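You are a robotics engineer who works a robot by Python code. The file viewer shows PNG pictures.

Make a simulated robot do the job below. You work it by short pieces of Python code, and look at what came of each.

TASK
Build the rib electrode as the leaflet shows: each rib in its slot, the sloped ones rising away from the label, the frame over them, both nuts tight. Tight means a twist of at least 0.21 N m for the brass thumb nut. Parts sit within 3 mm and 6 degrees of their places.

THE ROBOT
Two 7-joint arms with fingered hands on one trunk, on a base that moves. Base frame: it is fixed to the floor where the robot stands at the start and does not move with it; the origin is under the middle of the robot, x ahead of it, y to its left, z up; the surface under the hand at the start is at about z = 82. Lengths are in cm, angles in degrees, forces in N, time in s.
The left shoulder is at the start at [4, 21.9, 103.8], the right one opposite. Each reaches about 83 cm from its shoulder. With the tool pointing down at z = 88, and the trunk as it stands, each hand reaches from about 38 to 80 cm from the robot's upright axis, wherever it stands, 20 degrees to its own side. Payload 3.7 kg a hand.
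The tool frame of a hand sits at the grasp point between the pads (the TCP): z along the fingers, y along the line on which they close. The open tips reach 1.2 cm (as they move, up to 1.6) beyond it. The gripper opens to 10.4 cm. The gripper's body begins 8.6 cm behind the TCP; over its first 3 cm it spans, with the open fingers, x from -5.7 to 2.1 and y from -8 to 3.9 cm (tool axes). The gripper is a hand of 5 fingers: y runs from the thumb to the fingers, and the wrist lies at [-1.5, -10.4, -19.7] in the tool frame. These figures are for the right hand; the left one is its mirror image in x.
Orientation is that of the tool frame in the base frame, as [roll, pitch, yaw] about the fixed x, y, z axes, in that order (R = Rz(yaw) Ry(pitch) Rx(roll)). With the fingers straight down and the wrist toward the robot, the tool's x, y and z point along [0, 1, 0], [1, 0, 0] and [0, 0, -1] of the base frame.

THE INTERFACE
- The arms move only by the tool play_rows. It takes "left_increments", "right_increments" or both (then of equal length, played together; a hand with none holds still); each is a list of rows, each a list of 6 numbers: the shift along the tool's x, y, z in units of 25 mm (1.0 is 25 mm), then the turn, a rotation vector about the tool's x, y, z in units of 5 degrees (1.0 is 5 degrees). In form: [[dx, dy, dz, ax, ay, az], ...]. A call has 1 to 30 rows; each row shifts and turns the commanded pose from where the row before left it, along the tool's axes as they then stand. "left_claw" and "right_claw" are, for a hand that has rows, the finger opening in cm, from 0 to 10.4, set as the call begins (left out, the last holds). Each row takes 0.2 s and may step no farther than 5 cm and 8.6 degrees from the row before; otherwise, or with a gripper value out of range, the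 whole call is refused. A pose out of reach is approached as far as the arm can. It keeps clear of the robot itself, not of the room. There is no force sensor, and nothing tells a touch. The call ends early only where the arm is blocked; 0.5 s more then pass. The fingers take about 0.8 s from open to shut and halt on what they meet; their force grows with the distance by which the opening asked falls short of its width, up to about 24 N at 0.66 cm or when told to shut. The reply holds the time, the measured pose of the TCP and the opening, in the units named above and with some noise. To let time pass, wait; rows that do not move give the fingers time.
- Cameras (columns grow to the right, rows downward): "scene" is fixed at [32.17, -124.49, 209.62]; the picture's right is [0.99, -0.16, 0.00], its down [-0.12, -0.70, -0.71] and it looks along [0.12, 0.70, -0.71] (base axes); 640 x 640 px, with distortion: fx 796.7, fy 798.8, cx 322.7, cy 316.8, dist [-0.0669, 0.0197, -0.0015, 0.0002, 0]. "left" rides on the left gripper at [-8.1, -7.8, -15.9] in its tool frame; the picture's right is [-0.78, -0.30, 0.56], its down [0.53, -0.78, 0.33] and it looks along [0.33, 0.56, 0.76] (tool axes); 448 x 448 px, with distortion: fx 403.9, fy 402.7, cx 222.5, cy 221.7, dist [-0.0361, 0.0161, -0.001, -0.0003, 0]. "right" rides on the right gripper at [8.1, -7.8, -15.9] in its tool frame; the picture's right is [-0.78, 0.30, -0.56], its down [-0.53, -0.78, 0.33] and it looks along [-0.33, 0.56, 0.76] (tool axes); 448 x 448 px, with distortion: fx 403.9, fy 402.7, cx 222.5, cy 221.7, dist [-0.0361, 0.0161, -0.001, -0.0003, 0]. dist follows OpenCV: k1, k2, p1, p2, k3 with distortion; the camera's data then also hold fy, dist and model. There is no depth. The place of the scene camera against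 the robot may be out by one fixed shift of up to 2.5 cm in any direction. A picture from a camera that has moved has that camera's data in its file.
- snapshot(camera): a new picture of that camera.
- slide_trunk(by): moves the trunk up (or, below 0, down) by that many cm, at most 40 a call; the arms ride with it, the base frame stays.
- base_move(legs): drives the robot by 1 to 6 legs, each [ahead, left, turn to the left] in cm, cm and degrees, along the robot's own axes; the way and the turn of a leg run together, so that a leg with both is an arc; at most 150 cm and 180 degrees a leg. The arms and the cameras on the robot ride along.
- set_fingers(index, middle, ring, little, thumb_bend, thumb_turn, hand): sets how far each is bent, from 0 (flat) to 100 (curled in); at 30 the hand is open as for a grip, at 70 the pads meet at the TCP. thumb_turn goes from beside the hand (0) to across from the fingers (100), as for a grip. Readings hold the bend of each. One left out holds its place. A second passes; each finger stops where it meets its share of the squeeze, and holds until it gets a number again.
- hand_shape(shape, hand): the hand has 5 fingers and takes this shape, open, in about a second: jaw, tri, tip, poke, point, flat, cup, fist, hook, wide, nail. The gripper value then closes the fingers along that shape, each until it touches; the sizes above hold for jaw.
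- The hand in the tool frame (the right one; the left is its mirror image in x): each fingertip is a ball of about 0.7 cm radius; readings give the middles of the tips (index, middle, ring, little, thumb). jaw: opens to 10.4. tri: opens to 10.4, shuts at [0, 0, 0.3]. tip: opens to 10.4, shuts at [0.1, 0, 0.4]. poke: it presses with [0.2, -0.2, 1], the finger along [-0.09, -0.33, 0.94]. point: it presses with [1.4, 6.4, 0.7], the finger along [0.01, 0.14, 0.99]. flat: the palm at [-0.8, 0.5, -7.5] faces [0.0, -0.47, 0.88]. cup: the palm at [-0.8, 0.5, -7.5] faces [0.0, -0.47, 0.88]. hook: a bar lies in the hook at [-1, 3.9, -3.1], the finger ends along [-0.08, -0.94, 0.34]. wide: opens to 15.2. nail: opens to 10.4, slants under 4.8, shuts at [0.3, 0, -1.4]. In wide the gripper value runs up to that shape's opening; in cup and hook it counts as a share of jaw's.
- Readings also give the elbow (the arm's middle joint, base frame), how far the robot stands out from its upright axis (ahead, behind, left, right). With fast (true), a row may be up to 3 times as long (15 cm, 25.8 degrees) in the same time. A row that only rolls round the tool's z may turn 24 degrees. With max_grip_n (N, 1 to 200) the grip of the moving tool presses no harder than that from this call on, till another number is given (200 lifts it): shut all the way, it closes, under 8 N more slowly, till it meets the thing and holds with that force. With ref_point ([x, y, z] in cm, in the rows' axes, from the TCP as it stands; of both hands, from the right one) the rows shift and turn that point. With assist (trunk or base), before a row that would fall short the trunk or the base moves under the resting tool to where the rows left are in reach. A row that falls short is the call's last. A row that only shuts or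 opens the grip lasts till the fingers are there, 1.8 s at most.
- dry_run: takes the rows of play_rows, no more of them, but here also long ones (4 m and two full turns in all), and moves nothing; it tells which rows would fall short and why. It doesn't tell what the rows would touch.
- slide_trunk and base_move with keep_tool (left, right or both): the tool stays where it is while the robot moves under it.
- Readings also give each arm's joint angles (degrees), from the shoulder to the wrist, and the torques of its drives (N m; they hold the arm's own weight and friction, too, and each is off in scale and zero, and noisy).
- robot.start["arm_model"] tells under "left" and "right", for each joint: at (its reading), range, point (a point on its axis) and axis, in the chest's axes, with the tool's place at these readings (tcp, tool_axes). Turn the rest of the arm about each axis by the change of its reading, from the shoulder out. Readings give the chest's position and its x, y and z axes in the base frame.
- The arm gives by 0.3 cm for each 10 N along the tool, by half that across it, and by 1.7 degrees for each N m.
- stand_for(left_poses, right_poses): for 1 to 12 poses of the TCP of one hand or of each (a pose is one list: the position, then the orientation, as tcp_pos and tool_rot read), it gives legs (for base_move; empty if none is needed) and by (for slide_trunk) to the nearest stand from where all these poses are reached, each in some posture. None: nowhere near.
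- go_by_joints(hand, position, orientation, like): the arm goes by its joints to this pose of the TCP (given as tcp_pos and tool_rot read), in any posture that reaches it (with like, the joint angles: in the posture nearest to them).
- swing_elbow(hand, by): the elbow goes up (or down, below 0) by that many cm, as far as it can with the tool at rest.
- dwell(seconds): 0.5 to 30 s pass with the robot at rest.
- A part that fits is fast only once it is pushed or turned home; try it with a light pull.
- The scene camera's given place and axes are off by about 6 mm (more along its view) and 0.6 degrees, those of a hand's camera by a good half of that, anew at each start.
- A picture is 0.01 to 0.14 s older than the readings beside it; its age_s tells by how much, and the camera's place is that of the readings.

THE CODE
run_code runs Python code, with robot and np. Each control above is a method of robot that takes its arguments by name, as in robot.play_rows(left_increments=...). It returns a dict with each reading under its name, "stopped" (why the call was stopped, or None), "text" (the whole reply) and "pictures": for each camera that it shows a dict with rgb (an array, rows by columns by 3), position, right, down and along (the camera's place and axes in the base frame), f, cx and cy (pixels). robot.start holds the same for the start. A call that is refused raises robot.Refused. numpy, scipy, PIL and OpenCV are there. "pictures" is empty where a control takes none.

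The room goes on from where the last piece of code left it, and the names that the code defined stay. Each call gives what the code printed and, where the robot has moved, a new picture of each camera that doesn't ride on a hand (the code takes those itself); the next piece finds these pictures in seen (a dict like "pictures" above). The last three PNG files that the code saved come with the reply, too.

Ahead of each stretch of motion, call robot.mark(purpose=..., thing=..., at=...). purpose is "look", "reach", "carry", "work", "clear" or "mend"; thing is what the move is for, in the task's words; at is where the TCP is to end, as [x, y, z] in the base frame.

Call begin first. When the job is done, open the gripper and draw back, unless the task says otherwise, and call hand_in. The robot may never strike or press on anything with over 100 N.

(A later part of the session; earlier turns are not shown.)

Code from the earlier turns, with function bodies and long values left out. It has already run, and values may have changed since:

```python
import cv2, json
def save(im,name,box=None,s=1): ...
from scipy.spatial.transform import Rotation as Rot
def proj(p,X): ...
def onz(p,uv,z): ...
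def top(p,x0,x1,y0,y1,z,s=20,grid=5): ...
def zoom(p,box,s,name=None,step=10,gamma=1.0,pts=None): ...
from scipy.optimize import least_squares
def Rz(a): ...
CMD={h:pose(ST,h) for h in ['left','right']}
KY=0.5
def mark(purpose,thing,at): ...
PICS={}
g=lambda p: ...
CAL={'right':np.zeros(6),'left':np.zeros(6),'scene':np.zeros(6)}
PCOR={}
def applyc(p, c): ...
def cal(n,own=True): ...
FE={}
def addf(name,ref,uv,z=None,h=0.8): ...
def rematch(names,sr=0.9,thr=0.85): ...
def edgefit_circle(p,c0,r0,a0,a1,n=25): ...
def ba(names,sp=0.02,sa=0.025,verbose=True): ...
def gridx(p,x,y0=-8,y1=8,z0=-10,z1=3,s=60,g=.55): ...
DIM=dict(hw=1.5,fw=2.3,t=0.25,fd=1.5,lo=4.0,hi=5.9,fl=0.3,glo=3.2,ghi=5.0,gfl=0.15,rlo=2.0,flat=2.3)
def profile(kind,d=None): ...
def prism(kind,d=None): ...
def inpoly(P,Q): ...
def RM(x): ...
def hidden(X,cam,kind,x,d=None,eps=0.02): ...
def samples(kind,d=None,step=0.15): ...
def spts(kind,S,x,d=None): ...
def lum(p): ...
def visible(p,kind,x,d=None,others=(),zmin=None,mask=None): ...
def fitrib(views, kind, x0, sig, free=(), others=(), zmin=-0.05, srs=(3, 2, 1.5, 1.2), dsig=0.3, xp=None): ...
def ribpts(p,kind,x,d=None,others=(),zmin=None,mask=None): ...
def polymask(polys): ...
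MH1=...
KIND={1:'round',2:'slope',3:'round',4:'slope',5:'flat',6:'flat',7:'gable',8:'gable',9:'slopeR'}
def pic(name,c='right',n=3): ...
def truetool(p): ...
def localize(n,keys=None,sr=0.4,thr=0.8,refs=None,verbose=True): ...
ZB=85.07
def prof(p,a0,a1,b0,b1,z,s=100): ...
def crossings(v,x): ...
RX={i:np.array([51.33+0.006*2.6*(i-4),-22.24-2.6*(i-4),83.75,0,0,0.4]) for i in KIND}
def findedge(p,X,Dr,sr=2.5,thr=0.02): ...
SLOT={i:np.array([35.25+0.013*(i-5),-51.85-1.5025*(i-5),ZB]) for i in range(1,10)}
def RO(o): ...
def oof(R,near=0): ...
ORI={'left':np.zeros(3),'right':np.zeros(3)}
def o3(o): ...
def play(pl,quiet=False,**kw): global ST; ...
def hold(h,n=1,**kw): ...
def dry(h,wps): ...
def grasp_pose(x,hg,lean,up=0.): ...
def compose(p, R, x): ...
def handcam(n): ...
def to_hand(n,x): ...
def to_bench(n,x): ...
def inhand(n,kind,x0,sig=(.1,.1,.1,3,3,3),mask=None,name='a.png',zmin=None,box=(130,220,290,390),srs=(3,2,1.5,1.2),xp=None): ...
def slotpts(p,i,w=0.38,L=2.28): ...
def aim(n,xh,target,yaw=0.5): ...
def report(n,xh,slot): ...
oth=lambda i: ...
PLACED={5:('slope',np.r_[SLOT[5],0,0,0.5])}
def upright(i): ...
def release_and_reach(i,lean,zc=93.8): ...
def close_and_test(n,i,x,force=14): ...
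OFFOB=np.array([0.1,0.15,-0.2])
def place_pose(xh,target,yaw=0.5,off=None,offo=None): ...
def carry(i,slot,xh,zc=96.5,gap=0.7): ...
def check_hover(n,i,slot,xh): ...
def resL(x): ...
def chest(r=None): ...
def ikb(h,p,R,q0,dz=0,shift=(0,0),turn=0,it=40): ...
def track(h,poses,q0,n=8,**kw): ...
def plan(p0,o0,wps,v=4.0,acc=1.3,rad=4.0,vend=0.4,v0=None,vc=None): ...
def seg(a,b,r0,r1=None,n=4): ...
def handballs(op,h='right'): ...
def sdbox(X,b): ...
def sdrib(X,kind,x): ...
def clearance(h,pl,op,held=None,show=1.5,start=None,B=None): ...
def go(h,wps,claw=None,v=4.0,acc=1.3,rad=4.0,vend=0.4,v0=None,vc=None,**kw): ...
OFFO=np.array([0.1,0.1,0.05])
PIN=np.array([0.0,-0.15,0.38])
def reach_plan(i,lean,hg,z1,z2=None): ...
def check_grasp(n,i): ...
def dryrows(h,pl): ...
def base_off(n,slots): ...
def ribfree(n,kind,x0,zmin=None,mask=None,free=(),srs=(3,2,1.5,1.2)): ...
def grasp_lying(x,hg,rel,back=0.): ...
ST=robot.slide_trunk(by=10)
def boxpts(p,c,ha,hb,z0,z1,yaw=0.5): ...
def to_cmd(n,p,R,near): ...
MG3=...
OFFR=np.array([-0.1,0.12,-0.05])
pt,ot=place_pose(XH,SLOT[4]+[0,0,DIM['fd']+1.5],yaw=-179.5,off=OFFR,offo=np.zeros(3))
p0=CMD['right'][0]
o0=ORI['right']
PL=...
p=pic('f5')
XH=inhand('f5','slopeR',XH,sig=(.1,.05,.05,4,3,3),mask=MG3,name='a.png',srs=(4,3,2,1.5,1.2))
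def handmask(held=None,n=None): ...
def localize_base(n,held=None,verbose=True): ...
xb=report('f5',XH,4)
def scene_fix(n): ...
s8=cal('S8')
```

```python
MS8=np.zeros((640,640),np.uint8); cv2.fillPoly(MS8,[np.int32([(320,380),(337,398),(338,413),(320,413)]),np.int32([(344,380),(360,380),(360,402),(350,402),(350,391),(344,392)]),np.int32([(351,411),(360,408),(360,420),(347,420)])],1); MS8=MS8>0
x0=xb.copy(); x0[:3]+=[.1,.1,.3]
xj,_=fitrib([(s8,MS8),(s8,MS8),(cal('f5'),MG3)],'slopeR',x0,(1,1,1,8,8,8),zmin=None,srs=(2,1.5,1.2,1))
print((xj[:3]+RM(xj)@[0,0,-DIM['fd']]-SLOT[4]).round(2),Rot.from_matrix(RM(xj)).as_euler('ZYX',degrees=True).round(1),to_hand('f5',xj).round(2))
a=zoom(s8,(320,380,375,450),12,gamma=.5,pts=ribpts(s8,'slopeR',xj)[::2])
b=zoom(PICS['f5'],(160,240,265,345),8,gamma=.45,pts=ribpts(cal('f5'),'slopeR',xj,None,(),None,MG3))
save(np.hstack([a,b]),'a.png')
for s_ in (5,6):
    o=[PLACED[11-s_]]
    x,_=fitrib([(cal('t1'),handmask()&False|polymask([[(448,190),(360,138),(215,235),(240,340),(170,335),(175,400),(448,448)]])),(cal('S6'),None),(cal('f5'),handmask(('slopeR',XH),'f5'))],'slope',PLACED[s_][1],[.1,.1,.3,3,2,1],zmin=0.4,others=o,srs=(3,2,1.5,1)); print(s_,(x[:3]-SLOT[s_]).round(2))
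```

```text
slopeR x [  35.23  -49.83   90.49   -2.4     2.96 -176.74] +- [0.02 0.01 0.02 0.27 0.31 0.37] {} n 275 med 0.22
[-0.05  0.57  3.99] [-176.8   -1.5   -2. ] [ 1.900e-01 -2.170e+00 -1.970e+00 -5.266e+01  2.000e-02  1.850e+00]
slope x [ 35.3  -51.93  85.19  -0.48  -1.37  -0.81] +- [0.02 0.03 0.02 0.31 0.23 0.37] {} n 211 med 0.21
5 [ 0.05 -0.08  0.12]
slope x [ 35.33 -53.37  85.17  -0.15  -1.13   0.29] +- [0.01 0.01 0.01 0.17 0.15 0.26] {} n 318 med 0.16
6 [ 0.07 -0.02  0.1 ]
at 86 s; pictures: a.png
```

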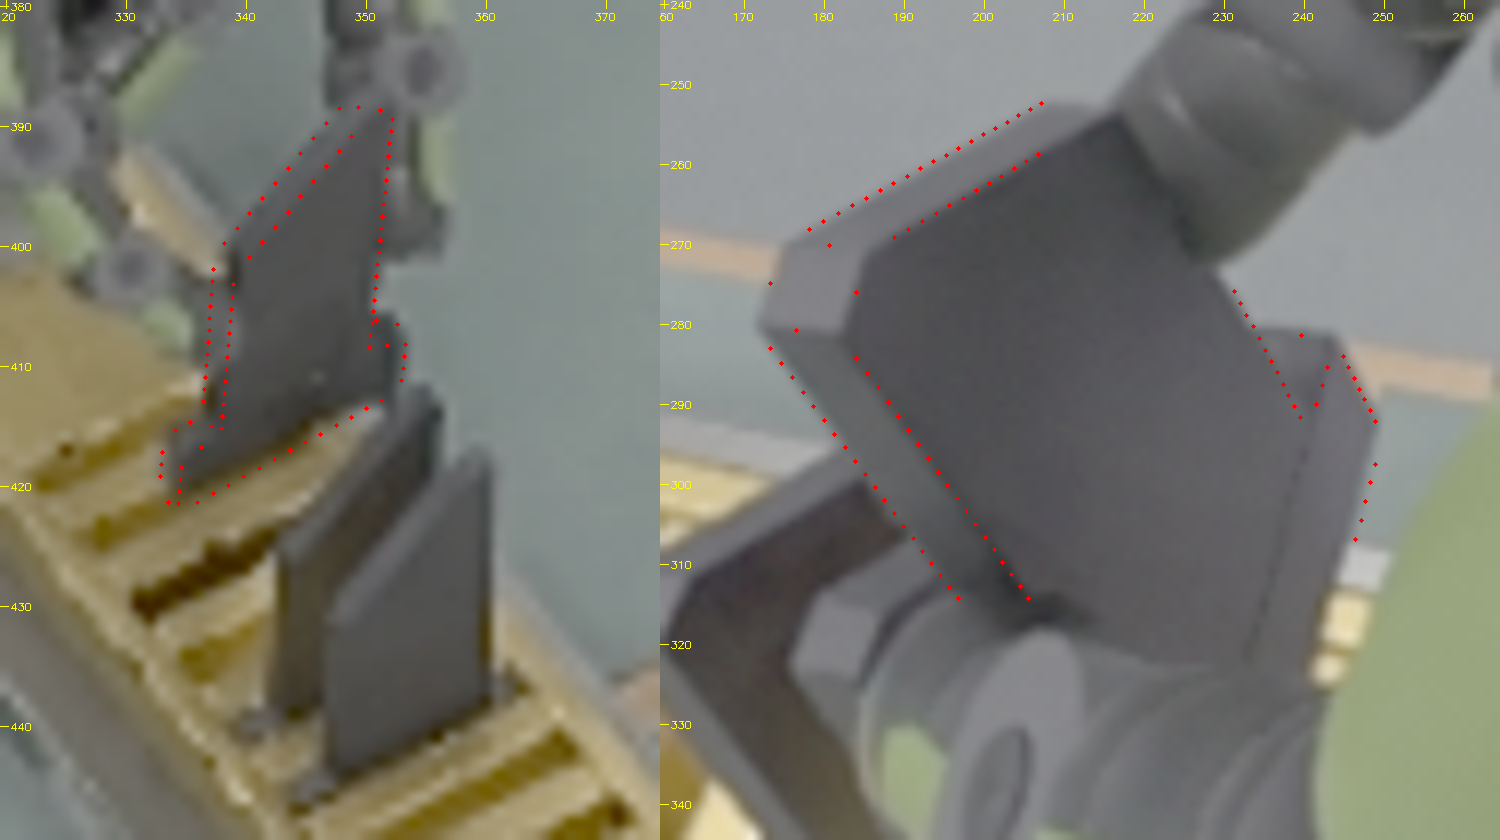

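```python
XH=0.4*XH+0.6*to_hand('f5',xj); print(XH.round(2))
pt,ot=aim('f5',XH,SLOT[4]+[0,0,DIM['fd']+0.6],yaw=-179.5); print(pt,ot)
PL=plan(CMD['right'][0],ORI['right'],[(pt,ot)],v=1.2,acc=0.5,vend=.25); clearance('right',PL,2.5,('slopeR',XH),show=1.2)
play({'right':PL})
def hover(n,kind,slot,xh,mask,name='a.png',zmin=None,sig=(.06,.04,.02,2,2,2)):
    p=pic(n); localize_base(n,(kind,xh)); x=inhand(n,kind,xh,sig=sig,mask=mask,name=None,zmin=zmin); xb=report(n,x,slot)
    a=zoom(p,(140,235,280,385),4.8,gamma=.45,pts=np.vstack([ribpts(handcam(n),kind,x,None,(),zmin,mask),slotpts(cal(n),slot)[::2]]))
    b=top(cal(n),31.3,39.3,SLOT[slot][1]-4,SLOT[slot][1]+4,ZB,90,1); b=(255*(b/255.)**.6).astype(np.uint8)
    save(np.hstack([a,b[:720]]),name); return x
XH=hover('f6','slopeR',4,XH,MG3)
```

```text
[  0.24  -2.19  -2.04 -52.47  -0.39   1.35]
[ 35.598791   -50.26871231  90.22761616] [-180.76683376  -52.45510599    1.07282456]
5 rows; hand/slot5 0.55 (row 5.8, part [0.0, 2.0, 0.4]); rib/brass 0.74 (row 5.8, part [-3.2, 2.5, 3.0]); rib/slot5 0.80 (row 5.8, part [-3.2, -0.6, 3.1])
right t 87.5 cmd [ 35.6  -50.27  90.23] yaw -180.8 err [-0.04  0.51 -0.02] [ 0.  -0.3  0. ] grip 2.53 q [105, 15, -142, 83, -59, 106, 69]
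f6 tool by camera [ 35.62 -50.16  90.23] -cmd [0.02 0.11 0.  ] [ 0.06 -0.22  0.2 ]
f6 edges [28 44  9] tool [ 35.54 -49.96  90.18] -cmd [-0.05  0.31 -0.05] [ 0.08 -0.21  0.12] [ 0.04 -0.   -0.02]
slopeR x [  0.16  -2.17  -2.04 -53.35   0.41   0.18] +- [0.02 0.02 0.02 0.34 0.29 0.54] {} n 92 med 0.13
foot-slot [0.25 0.12 0.71] shoulder-slot [0.21 0.1  2.14] yaw,pitch,roll [179.7   1.6  -1. ]
Traceback (most recent call last):
  File "code85", line 11, in <module>
    XH=hover('f6','slopeR',4,XH,MG3)
  File "code85", line 10, in hover
    save(np.hstack([a,b[:720]]),name); return x
         ~~~~~~~~~^^^^^^^^^^^^^
ValueError: all the input array dimensions except for the concatenation axis must match exactly, but along dimension 0, the array at index 0 has size 720 and the array at index 1 has size 719
at 87 s; pictures: scene
```

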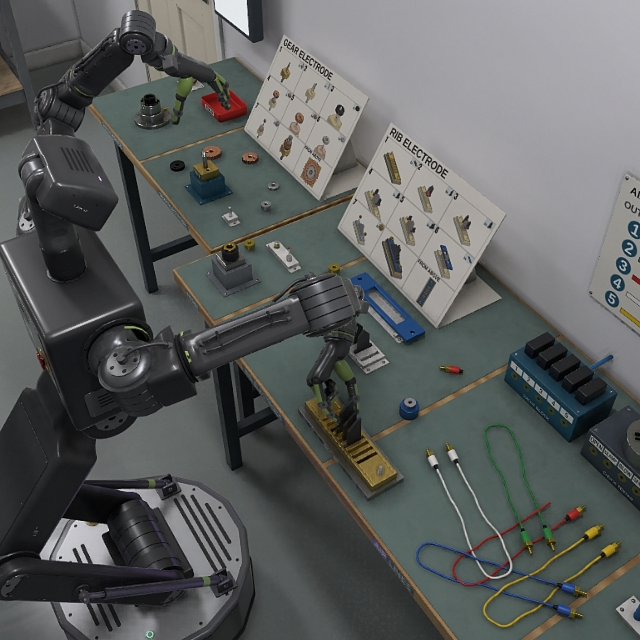

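```python
def hover(n,kind,slot,xh,mask,name='a.png',zmin=None,sig=(.06,.04,.02,2,2,2),new=True):
    p=pic(n) if new else PICS[n]
    localize_base(n,(kind,xh)); x=inhand(n,kind,xh,sig=sig,mask=mask,name=None,zmin=zmin); xb=report(n,x,slot)
    a=zoom(p,(140,235,280,385),4.8,gamma=.45,pts=np.vstack([ribpts(handcam(n),kind,x,None,(),zmin,mask),slotpts(cal(n),slot)[::2]]))
    b=top(cal(n),31.2,39.3,SLOT[slot][1]-4,SLOT[slot][1]+4,ZB,90,1); b=(255*(b/255.)**.6).astype(np.uint8)
    save(np.hstack([a,b[:720]]),name); return x
XH=hover('f6','slopeR',4,XH,MG3,new=False)
S9=pic('S9','scene',8); s9=cal('S9'); xb=to_bench('f6',XH)
zoom(s9,(320,395,375,450),16,'b.png',gamma=.5,pts=np.vstack([ribpts(s9,'slopeR',xb,None,list(PLACED.values()))[::2],slotpts(s9,8)[::2]]))
```

```text
f6 edges [28 44  9] tool [ 35.54 -49.96  90.18] -cmd [-0.06  0.31 -0.05] [ 0.08 -0.21  0.12] [ 0.04 -0.   -0.02]
slopeR x [  0.16  -2.17  -2.04 -53.35   0.41   0.18] +- [0.02 0.02 0.02 0.34 0.29 0.54] {} n 92 med 0.13
foot-slot [0.25 0.12 0.71] shoulder-slot [0.21 0.1  2.14] yaw,pitch,roll [179.7   1.6  -1. ]
at 87 s; pictures: a.png, b.png
```

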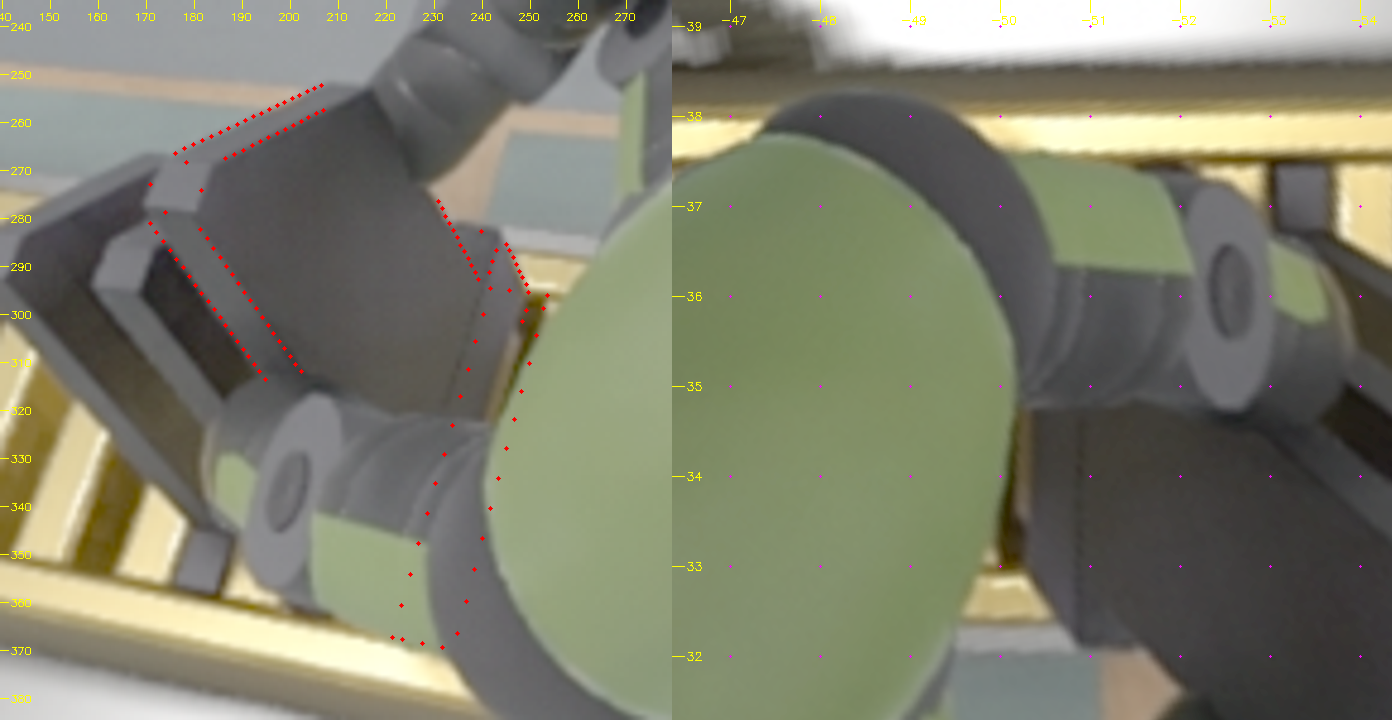

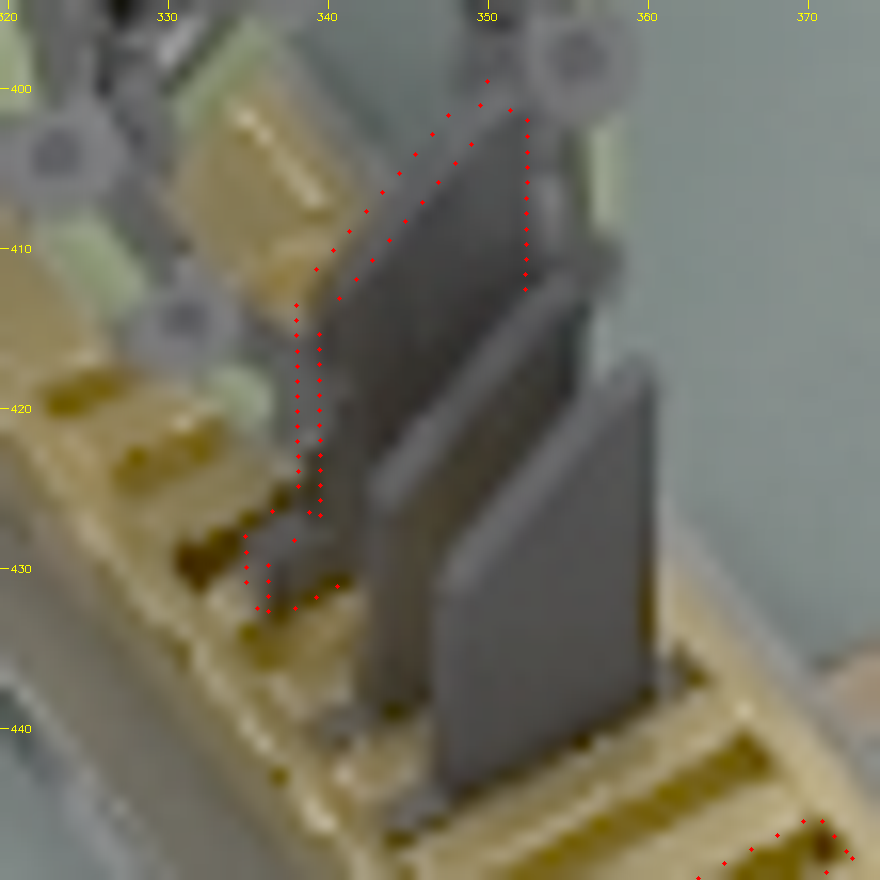

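```python
pt,ot=aim('f6',XH,SLOT[4]+[0.02,0.02,DIM['fd']+0.35],yaw=-179.5); print(pt-CMD['right'][0],ot)
p0=CMD['right'][0];o0=ORI['right']
play({'right':[(p0+(pt-p0)*[.8,.8,.3],o0+(ot-o0)*.8),(pt,ot)]})
XH=hover('f7','slopeR',4,XH,MG3)
```

```text
[-0.11118227 -0.02786266 -0.36837056] [-179.9567714   -53.43334393   -0.48521532]
right t 88.2 cmd [ 35.49 -50.3   89.86] yaw -180.0 err [-0.16  0.43 -0.04] [ 0.   0.1 -0.3] grip 2.53 q [104, 14, -142, 82, -59, 107, 69]
f7 tool by camera [ 35.41 -50.24  89.74] -cmd [-0.08  0.05 -0.12] [ 0.02  0.09 -0.21]
f7 edges [32 46 10] tool [ 35.29 -50.06  89.69] -cmd [-0.19  0.24 -0.17] [ 0.04  0.11 -0.3 ] [ 0.04  0.01 -0.02]
slopeR x [  0.15  -2.17  -2.04 -53.24   0.4   -0.18] +- [0.02 0.02 0.02 0.33 0.29 0.53] {} n 92 med 0.13
foot-slot [-0.13 -0.06  0.23] shoulder-slot [-0.13 -0.05  1.66] yaw,pitch,roll [179.8  -0.2   0.2]
at 88 s; pictures: scene, a.png
```

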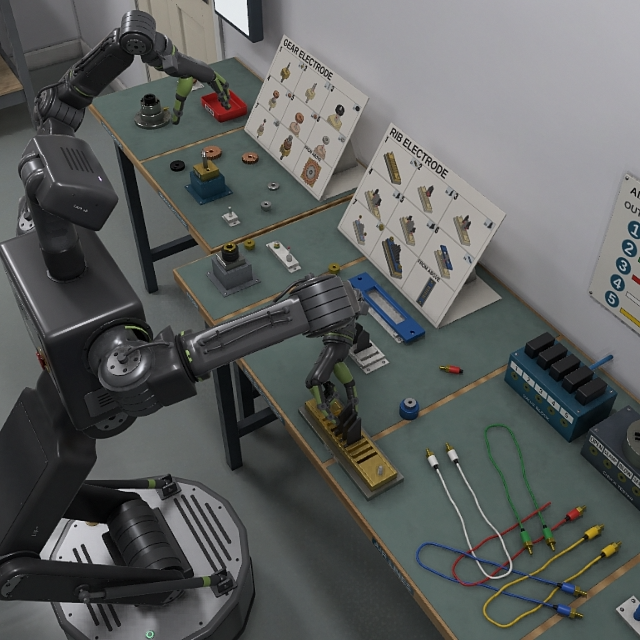

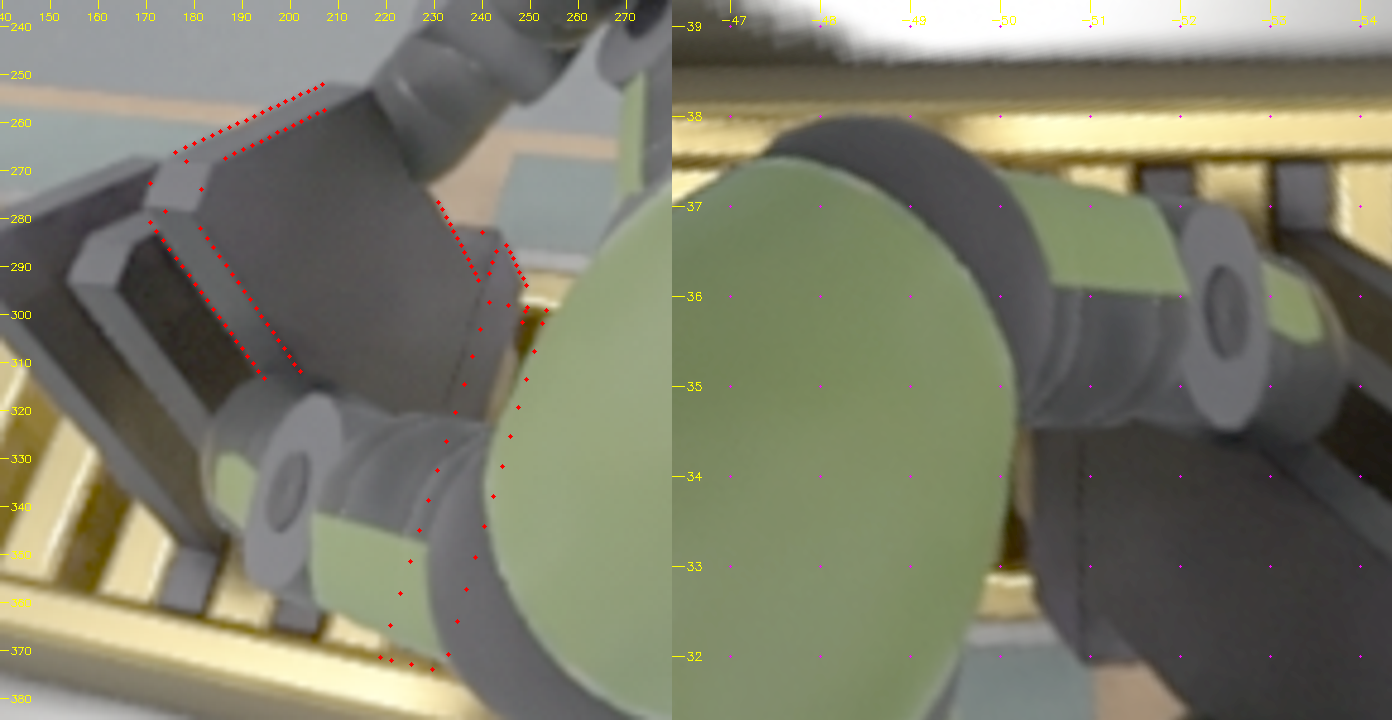

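```python
p0=CMD['right'][0];o0=ORI['right']
play({'right':[(p0+[0.07,0.03,0.0],o0+[0.3,0,0])]})
XH=hover('f8','slopeR',4,XH,MG3)
```

```text
right t 88.6 cmd [ 35.56 -50.27  89.86] yaw -179.7 err [-0.17  0.41 -0.03] [0.  0.1 0.1] grip 2.53 q [104, 14, -142, 83, -60, 107, 69]
f8 tool by camera [ 35.47 -50.19  89.78] -cmd [-0.09  0.07 -0.08] [0.03 0.13 0.03]
f8 edges [28 48  9] tool [ 35.34 -50.02  89.75] -cmd [-0.22  0.25 -0.1 ] [ 0.04  0.16 -0.07] [ 0.03  0.   -0.02]
slopeR x [  0.15  -2.16  -2.05 -53.05   0.27  -0.3 ] +- [0.02 0.02 0.02 0.33 0.29 0.52] {} n 91 med 0.14
foot-slot [-0.09 -0.03  0.31] shoulder-slot [-0.08 -0.02  1.74] yaw,pitch,roll [-179.9   -0.3    0.3]
at 89 s; pictures: scene, a.png
```

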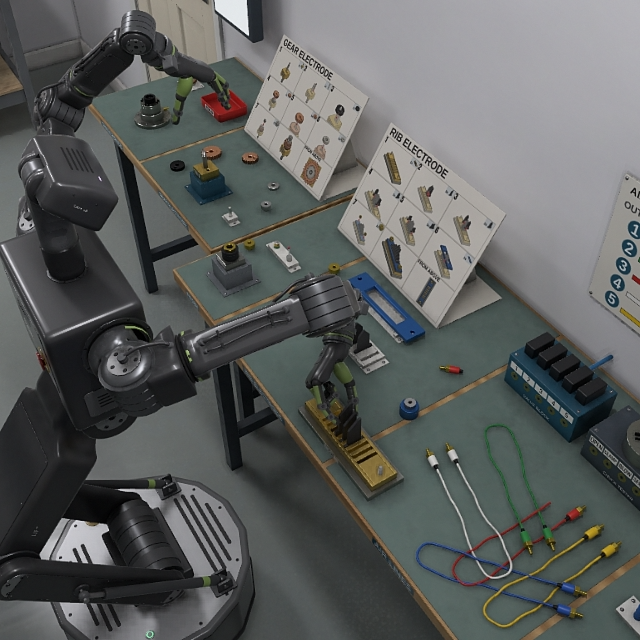

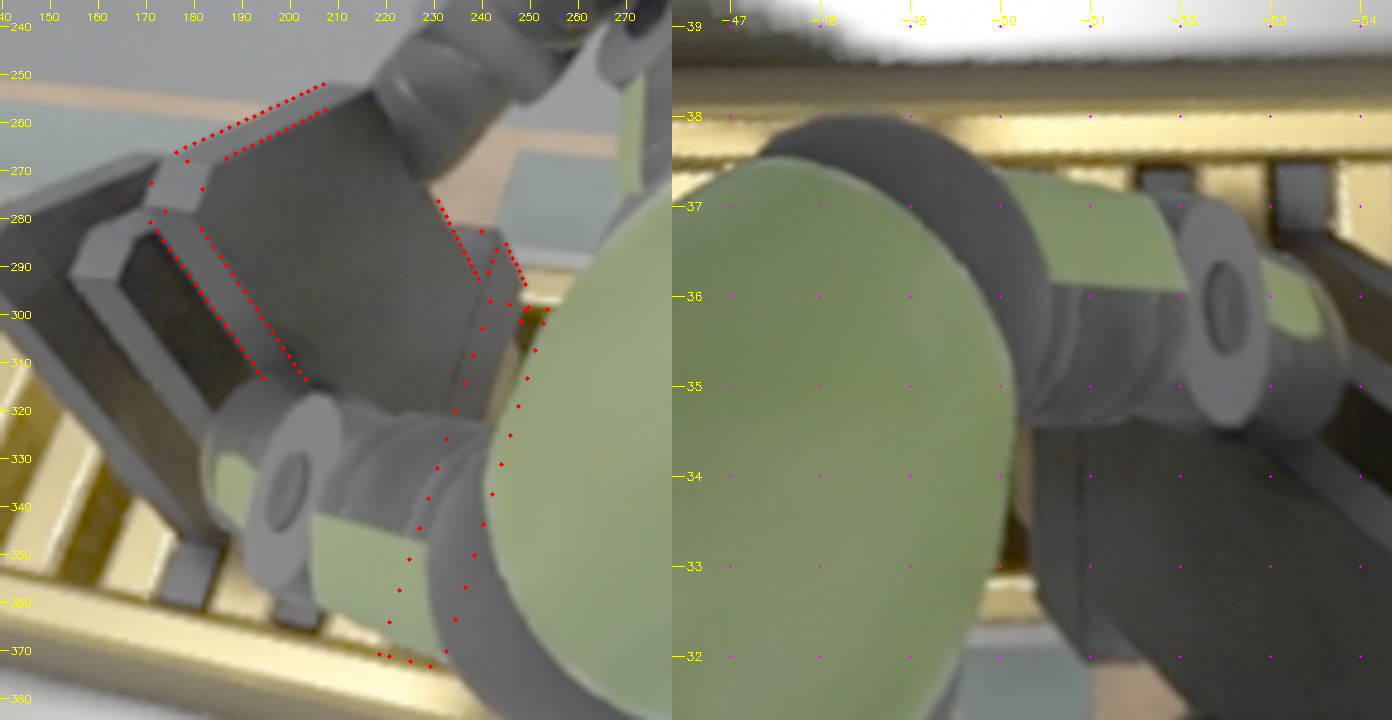

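```python
p0=CMD['right'][0];o0=ORI['right']
play({'right':[(p0+[0.07,0.04,z],o0) for z in (-.06,-.28,-.55)]})
x_=hover('f9','slopeR',4,XH,MG3,zmin=-.9)
```

```text
right t 89.7 cmd [ 35.63 -50.23  89.31] yaw -179.7 err [-0.16  0.52 -0.2 ] [0.  0.1 0.1] grip 2.52 q [103, 14, -142, 82, -60, 107, 68]
f9 tool by camera [ 35.51 -49.96  89.12] -cmd [-0.11  0.27 -0.19] [-0.01  0.14  0.03]
f9 edges [30 42  9] tool [ 35.48 -49.9   89.13] -cmd [-0.15  0.32 -0.18] [-0.02  0.15 -0.03] [ 0.02  0.01 -0.02]
slopeR x [ 1.300e-01 -2.170e+00 -2.050e+00 -5.319e+01  3.000e-02 -8.700e-01] +- [0.02 0.03 0.02 0.37 0.32 0.63] {} n 82 med 0.14
foot-slot [ 0.08  0.08 -0.33] shoulder-slot [0.08 0.09 1.1 ] yaw,pitch,roll [179.6  -0.2   0.3]
at 90 s; pictures: scene, a.png
```

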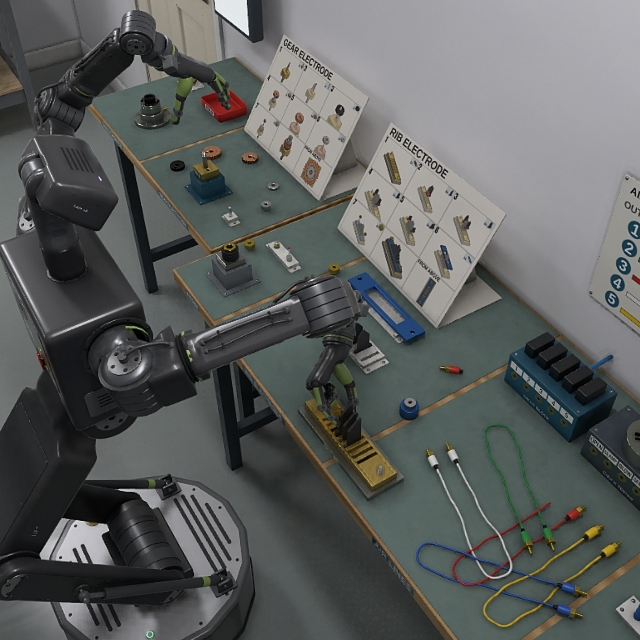

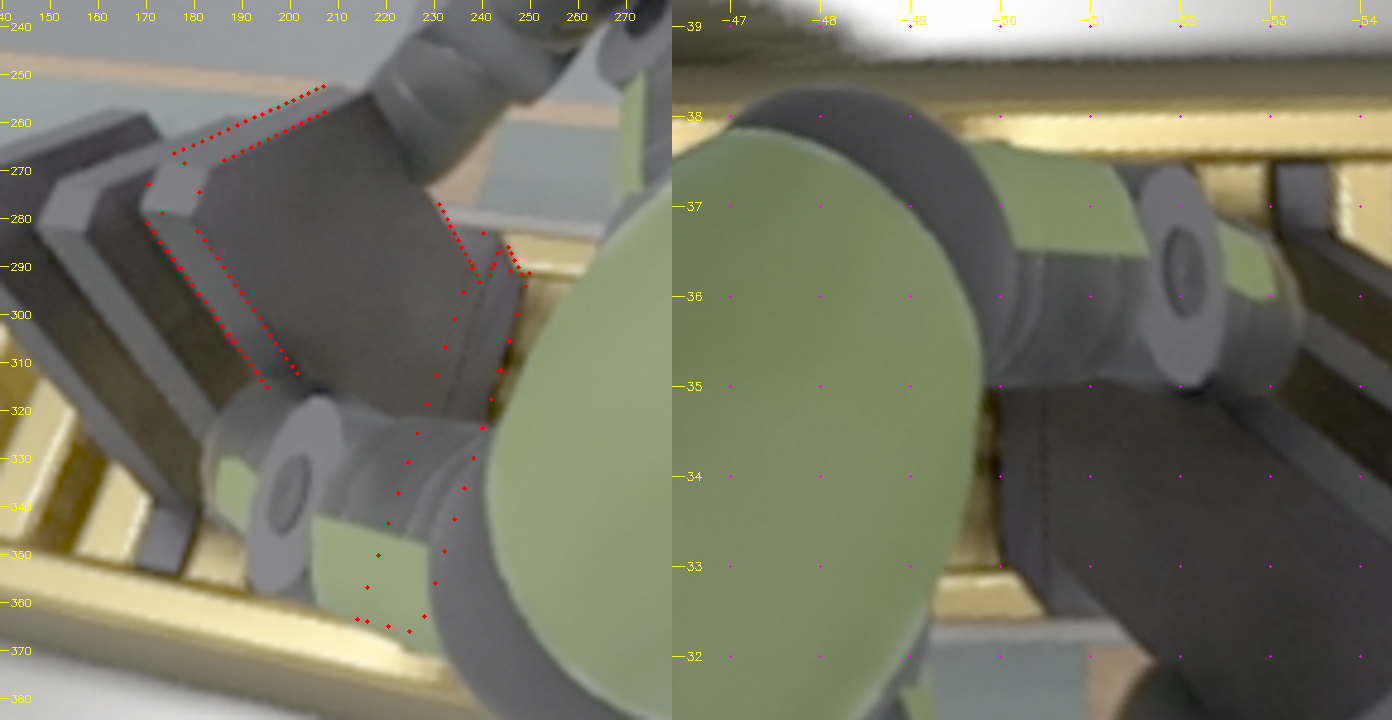

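```python
p0=CMD['right'][0];o0=ORI['right']
play({'right':[(p0+[-0.03,-0.03,z],o0) for z in (-.25,-.55,-.8,-.95)]})
x_=hover('f10','slopeR',4,XH,MG3,zmin=0.3)
```

```text
right t 91.0 cmd [ 35.6  -50.26  88.36] yaw -179.7 err [-0.14  0.48 -0.15] [ 0.   0.1 -0.1] grip 2.52 q [101, 14, -143, 81, -60, 106, 69]
f10 tool by camera [ 35.47 -50.08  88.31] -cmd [-0.13  0.17 -0.05] [-0.03  0.08  0.02]
f10 edges [28 40  9] tool [ 35.43 -49.86  88.21] -cmd [-0.17  0.39 -0.15] [-0.    0.08 -0.06] [ 0.02  0.01 -0.02]
slopeR x [  0.09  -2.14  -2.05 -52.35   0.93  -0.07] +- [0.02 0.03 0.02 0.36 0.32 0.56] {} n 77 med 0.13
foot-slot [ 0.08  0.09 -1.23] shoulder-slot [0.08 0.11 0.2 ] yaw,pitch,roll [-179.4    0.3    1.1]
at 91 s; pictures: scene, a.png
```

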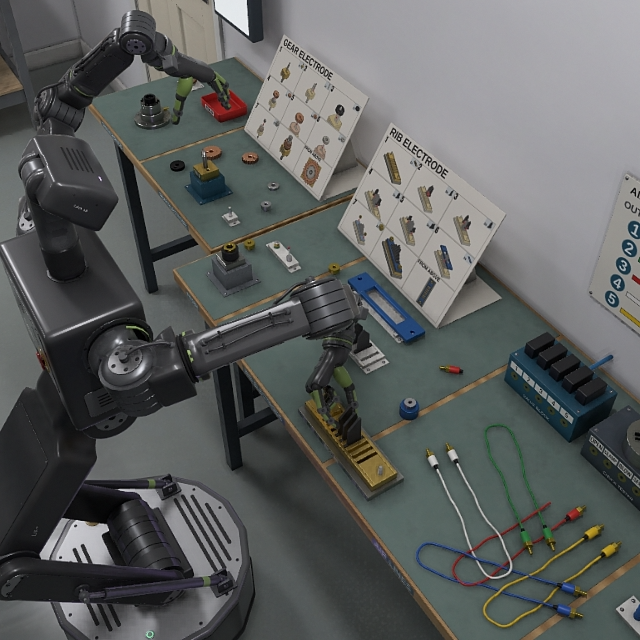

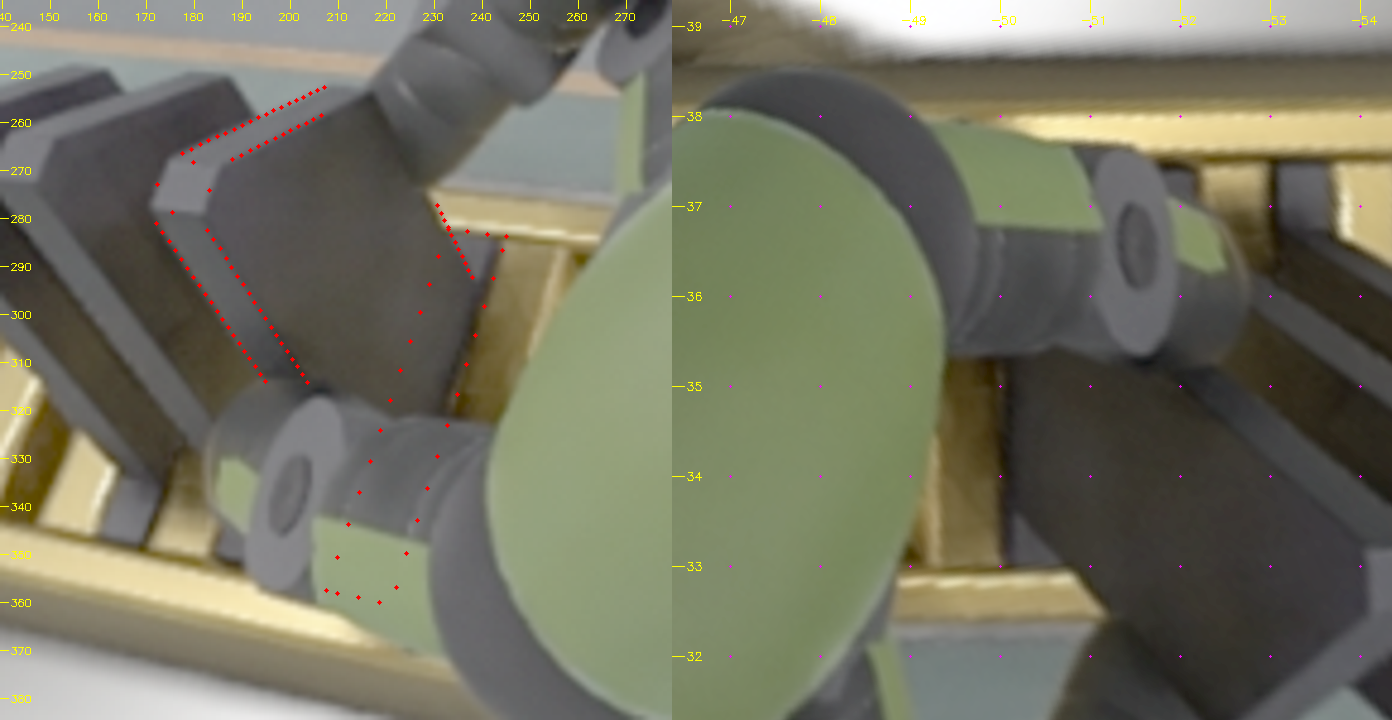

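```python
PLACED[4]=('slope',np.r_[SLOT[4],0,0,0.5])
for s_ in PLACED: PLACED[s_][1][2]=ZB+0.08
OTH0=lambda i,n:[(KIND[j],RX[j]) for j in KIND if j!=i]
addf('frR_FR','p9',(262,142.5),84.1,.5);addf('frR_NR','p9',(242.5,192),84.1,.5);addf('holeR2','p9',(241,153.5),84.1,.7);addf('stscrR','p9',(202,181),82.35,.45);addf('blkR','p9',(189,169),83,.5);addf('winFR','p9',(207,101),84.1,.4)
addf('lfc','p9',(255,101),None,1.0);addf('lfn','p9',(201,29.5),None,.8);addf('lfc2','p9',(341,14),None,1.0);addf('rk_n','p9',(69,296),83,.5)
NAMES=['R0','R1','h1','h2','g4','h3','p2','p9','b1','b2','c2','L0','L1','hl','S0','S1','S2']
rematch(NAMES,0.4,0.8); ba(NAMES,sp=0.08,sa=0.08,verbose=False); print({k:v.round(2) for k,v in CAL.items()})
for k in ['b_far1','b_far4','b_near4','b_far8','studL','studR2','holeL','holeR','holeR2','frNL','frFL','frR_FR','frR_NR','scrFL2','scrNR','scrFR','nut1','nut2']: print(k,FE[k]['X'].round(2),len(FE[k]['obs']))
for n in ['b1','b2','c2']: base_off(n,[1,2,3,7,8,9])
views=[(cal('S2'),None),(cal('S6'),None),(cal('R0'),None),(cal('R1'),None),(cal('h2'),MH1),(cal('h1'),MH1),(cal('h3'),MH1),(cal('p2'),MH1),(cal('p9'),MH1)]
for i in [1,3,5,6,7,8]:
    fr={'gable':('glo','ghi','gfl'),'round':('rlo',),'flat':('flat',)}[KIND[i]]
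    x0=RX[i].copy(); x0[2]=83.63; x0[3:]=[0,0,.5]
    print(i,end=' ');RX[i],_=fitrib(views[:1]+views[2:],KIND[i],x0,[.2,.2,.1,1,.5,1],free=fr,others=OTH0(i,0),srs=(2,1.5,1))
```

```text
{'right': array([ 0.14,  0.08, -0.12, -0.07, -0.39, -0.19]), 'left': array([ 0.1 , -0.04, -0.16, -0.14,  0.55, -0.39]), 'scene': array([-0.21, -0.01, -1.35, -0.04,  0.11,  0.53])}
b_far1 [ 37.32 -45.73  85.09] 7
b_far4 [ 37.43 -50.26  85.08] 7
b_near4 [ 33.07 -50.4   85.09] 6
b_far8 [ 37.46 -56.37  85.05] 5
studL [ 35.15 -41.55  87.35] 3
studR2 [ 35.28 -62.23  87.4 ] 7
holeL [ 62.85 -14.46  83.97] 9
holeR [ 62.98 -35.05  84.07] 7
holeR2 [ 63.11 -35.07  84.  ] 4
frNL [ 60.11 -13.19  83.9 ] 7
frFL [ 65.31 -13.19  84.03] 9
frR_FR [ 65.38 -36.27  84.06] 6
frR_NR [ 60.63 -36.41  83.72] 4
scrFL2 [ 53.2  -12.01  82.28] 5
scrNR [ 49.49 -37.63  82.27] 8
scrFR [ 53.51 -37.59  82.24] 8
nut1 [60.14 -7.3  83.64] 7
nut2 [47.22 11.53 83.64] 3
base edges: b (0.01, 42) (-0.04, 41)  a near/far (0.03, 49) (0.03, 25)
base edges: b (0.02, 36) (-0.04, 36)  a near/far (0.03, 50) (0.03, 25)
base edges: b (0.02, 36) (-0.03, 36)  a near/far (0.03, 33) (0.07, 24)
1 round x [ 51.29 -14.41  83.65   0.34  -0.16   0.92] +- [0.02 0.   0.04 0.11 0.37 0.1 ] {'rlo': 2.37} n 332 med 0.30
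3 round x [ 51.31 -19.61  83.65   0.4    0.3    0.49] +- [0.01 0.01 0.04 0.19 0.34 0.16] {'rlo': 2.37} n 249 med 0.25
5 flat x [ 51.35 -24.87  83.69  -0.35   0.76   0.29] +- [0.01 0.01 0.03 0.25 0.3  0.21] {'flat': 2.4} n 287 med 0.20
6 flat x [ 51.36 -27.42  83.67   0.54   0.56   0.44] +- [0.01 0.01 0.02 0.23 0.33 0.14] {'flat': 2.44} n 179 med 0.18
7 gable x [ 5.143e+01 -3.004e+01  8.367e+01 -6.000e-02  4.300e-01  6.900e-01] +- [0.02 0.01 0.04 0.15 0.28 0.17] {'glo': 3.42, 'ghi': 5.09, 'gfl': 0.23} n 342 med 0.21
8 gable x [ 51.42 -32.65  83.69   0.11   0.54   0.25] +- [0.01 0.01 0.02 0.17 0.17 0.18] {'glo': 3.45, 'ghi': 5.12, 'gfl': 0.21} n 487 med 0.24
at 91 s; pictures: none, as the robot has not moved
```

```python
import time
p=pic('S10','scene',3)
save(p['rgb'],'a.png',s=1.6)
save(PICS['f10']['rgb'],'b.png',s=2)
save(PICS['h1']['rgb'],'c.png',s=2)
print(PIN,OFFO,OFFOB,KY)
```

```text
[ 0.   -0.15  0.38] [0.1  0.1  0.05] [ 0.1   0.15 -0.2 ] 0.5
at 91 s; pictures: a.png, b.png, c.png
```

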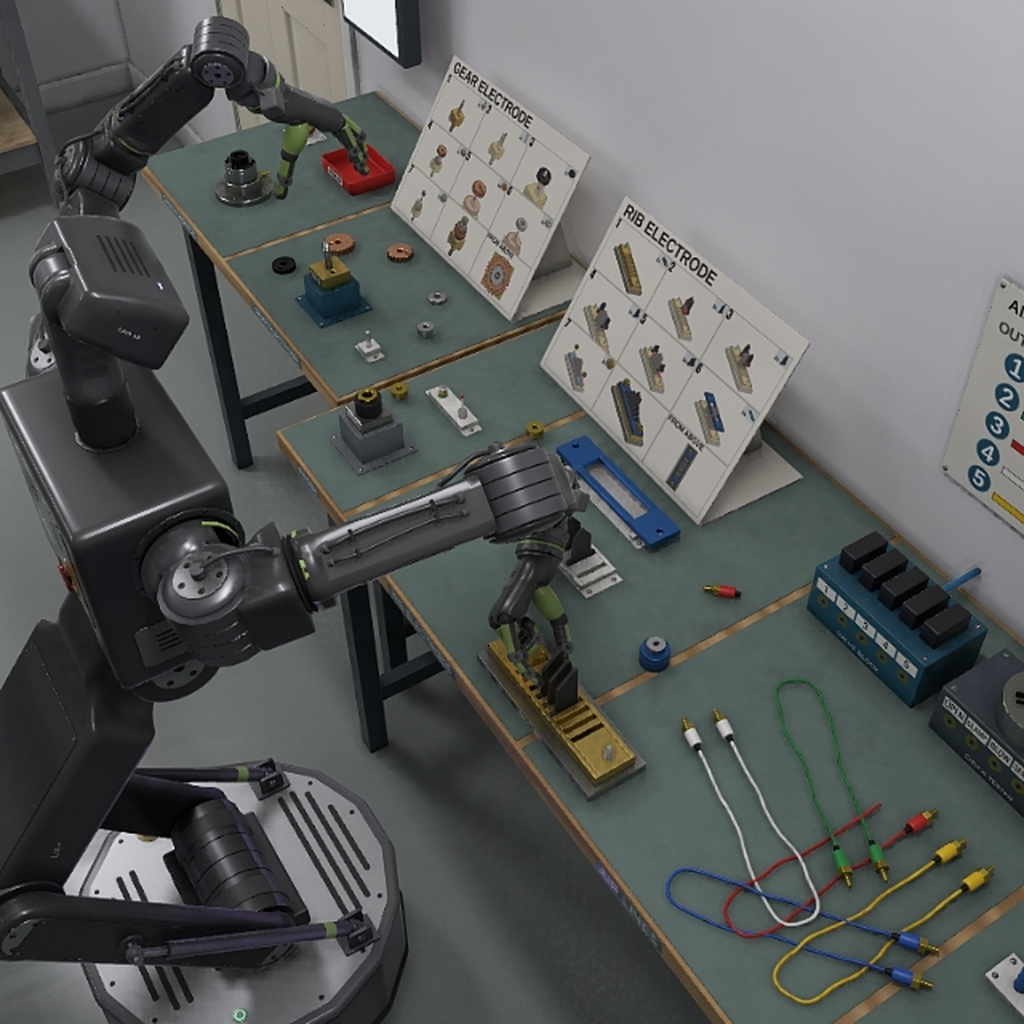

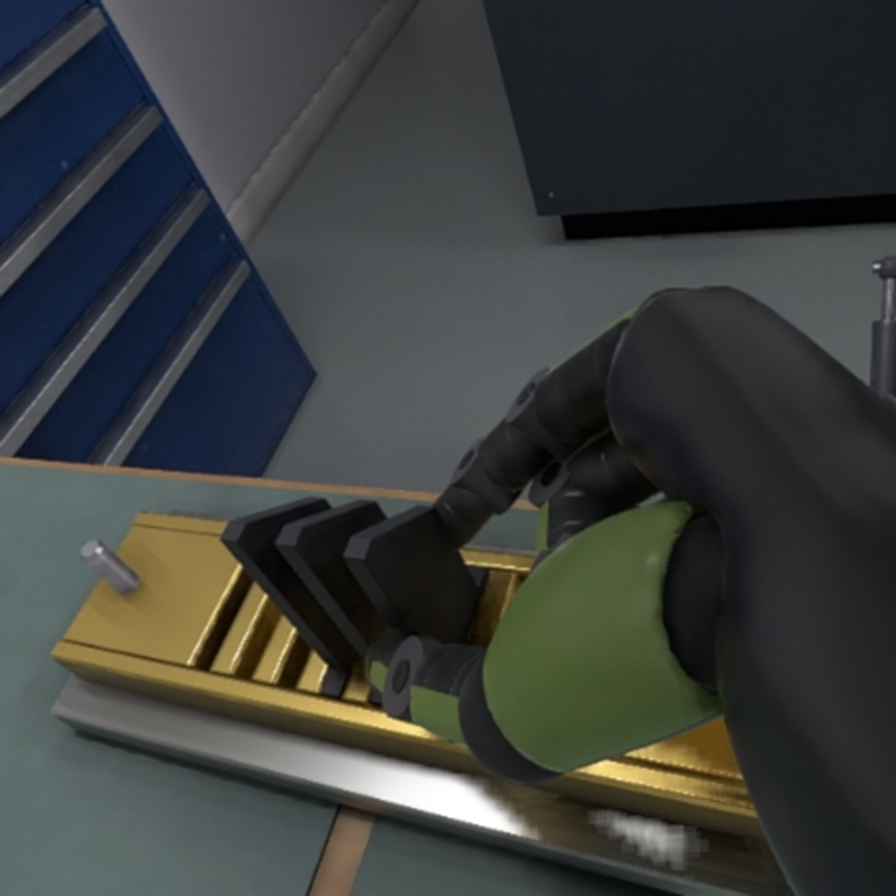

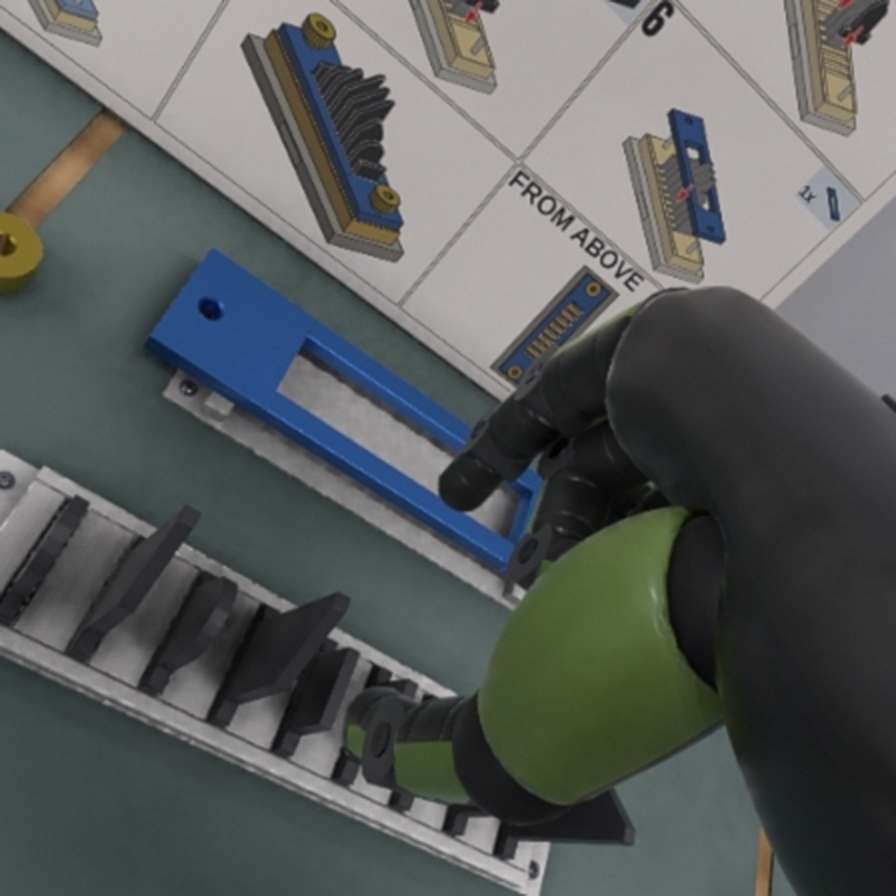

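```python
DIM.update(glo=3.46,ghi=5.12,gfl=.22,rlo=2.38,flat=2.43)
p0=CMD['right'][0].copy(); o0=ORI['right'].copy()
pg,og=grasp_pose(upright(8),2.1,-10); print(pg,og)
wps=[(p0+[0,2.0,5.5],o0),([44,-42,98],(-100,-30,0)),([pg[0],pg[1],94.5],og),(pg,og)]
pl=plan(p0,o0,wps,v=4,acc=1.0,rad=[3,10,2.5],vend=.3,vc=[3,4,2.2])
clearance('right',pl,4.4,show=2.0)
for t in track('right',[(p,RO(o)) for p,o in pl[2::3]+[pl[-1]]],ST['right_joint angles']): print(t)
r=dryrows('right',pl)
print([ (j['range']) for j in robot.start['arm_model']['right']['joints']] if 'joints' in robot.start['arm_model']['right'] else robot.start['arm_model']['right'])
```

```text
[ 51.60732823 -32.79926378  86.24760574] [  0.4001507  -10.15715821   0.24975245]
32 rows; hand/brass 1.86 (row -1.2, part [-4.1, 3.2, -4.5]); hand/studL 1.08 (row -1.2, part [-4.1, -0.4, -6.3]); hand/rack 1.85 (row 32.8, part [0.0, 3.0, 0.4]); hand/rack8 0.61 (row 32.8, part [0.0, -3.0, 0.3]); hand/slot5 0.83 (row -1.2, part [0.0, 3.0, 0.4]); hand/slot4 0.43 (row 1.1, part [0.0, 3.0, 0.4])
([108, 12, -142, 84, -57, 109, 67], 0.0)
([114, 11, -140, 94, -66, 105, 57], 0.0)
([120, 13, -137, 104, -77, 100, 43], 0.0)
([124, 17, -135, 111, -88, 95, 25], 0.0)
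([127, 22, -135, 116, -98, 87, 6], 0.0)
([128, 26, -136, 118, -108, 77, -14], 0.0)
([127, 30, -137, 117, -115, 64, -35], 0.0)
([126, 32, -138, 111, -117, 50, -60], 0.0)
([124, 30, -139, 104, -110, 36, -86], 0.0)
([115, 29, -139, 101, -121, 33, -82], 0.0)
([111, 29, -139, 100, -126, 33, -79], 0.0)
every row is in reach
{'at': [102.7, 45.46, -49.53, 102.81, -102.77, 115.03, -131.54], 'range': [[-66.0, 170.0], [-23.0, 147.0], [-147.0, 147.0], [2.0, 144.0], [-164.0, 164.0], [-115.0, 115.0], [-172.0, 172.0]], 'point': [[3.85, -15.01, 0.07], [3.85, -21.86, 0.08], [10.36, -28.64, 1.56], [26.31, -43.4, 6.52], [29.92, -38.19, 13.71], [34.37, -24.68, 27.63], [37.69, -24.68, 23.25]], 'axis': [[0.0, -1.0, 0.0005], [0.2213, -0.0005, -0.9752], [0.6841, -0.7126, 0.1556], [-0.6195, -0.455, 0.6397], [0.2238, 0.6787, 0.6995], [-0.5969, 0.6628, -0.4521], [0.6034, -0.0005, -0.7974]], 'slides': [False, False, False, False, False, False, False], 'tcp': [44.86, -23.19, 7.93], 'tool_axes': [[0.0, 1.0, -0.0006], [1.0, 0.0, 0.002], [0.002, -0.0006, -1.0]]}
at 91 s; pictures: scene
```

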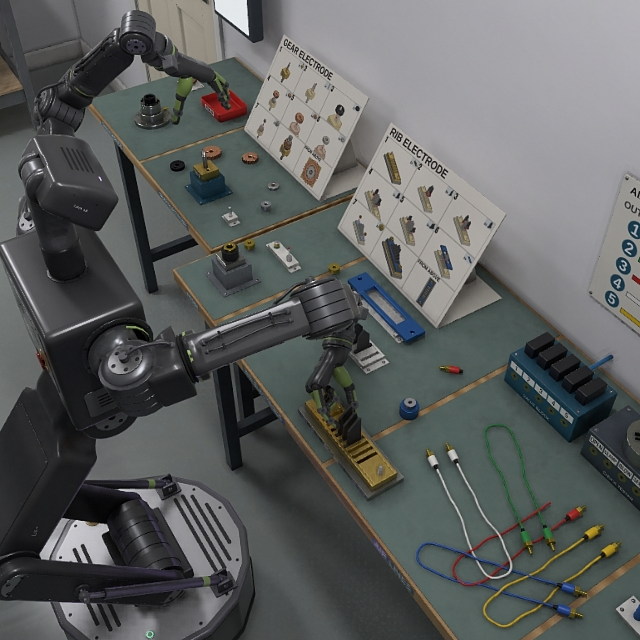

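```python
mark('clear','sloped rib',p0+[0,2,5.5])
hold('right',right_claw=4.6)
mark('reach','gabled rib',pg)
play({'right':pl})
x,q=check_grasp('g8',8)
save(PICS['g8']['rgb'],'b.png',s=2)
print(ST['right_joint angles'],ST['right_elbow'],ST['chest position'])
```

```text
right t 92.3 cmd [ 35.6  -50.26  88.36] yaw -179.7 err [-0.18  0.34 -0.13] [0.  0.1 0.1] grip 4.65 q [102, 14, -143, 81, -60, 106, 68]
right t 99.6 cmd [ 51.61 -32.8   86.25] yaw 0.4 err [-0.27  0.28 -0.12] [-0.2  0.  -0. ] grip 4.67 q [102, 35, -125, 101, -127, 42, -88]
g8 tool by camera [ 51.54 -32.53  86.08] -cmd [-0.07  0.27 -0.17] [-0.13  0.01 -0.11]
g8 n 9 med 0.28 tool [ 51.47 -32.52  86.02] -cmd [-0.14  0.28 -0.23] [-0.12  0.06 -0.09]
gable x [ 51.43 -32.58  83.68   0.57   0.53   0.34] +- [0.02 0.02 0.03 0.23 0.27 0.33] {} n 94 med 0.32
tips in rib frame [[3.08, 0.13, 1.98], [-3.06, 0.07, 1.99]]
[102.3, 35.1, -124.7, 100.6, -127.0, 42.1, -88.2] [46.99, -44.88, 119.46] [4.08, -20.22, 114.64]
at 100 s; pictures: scene, a.png, b.png
```

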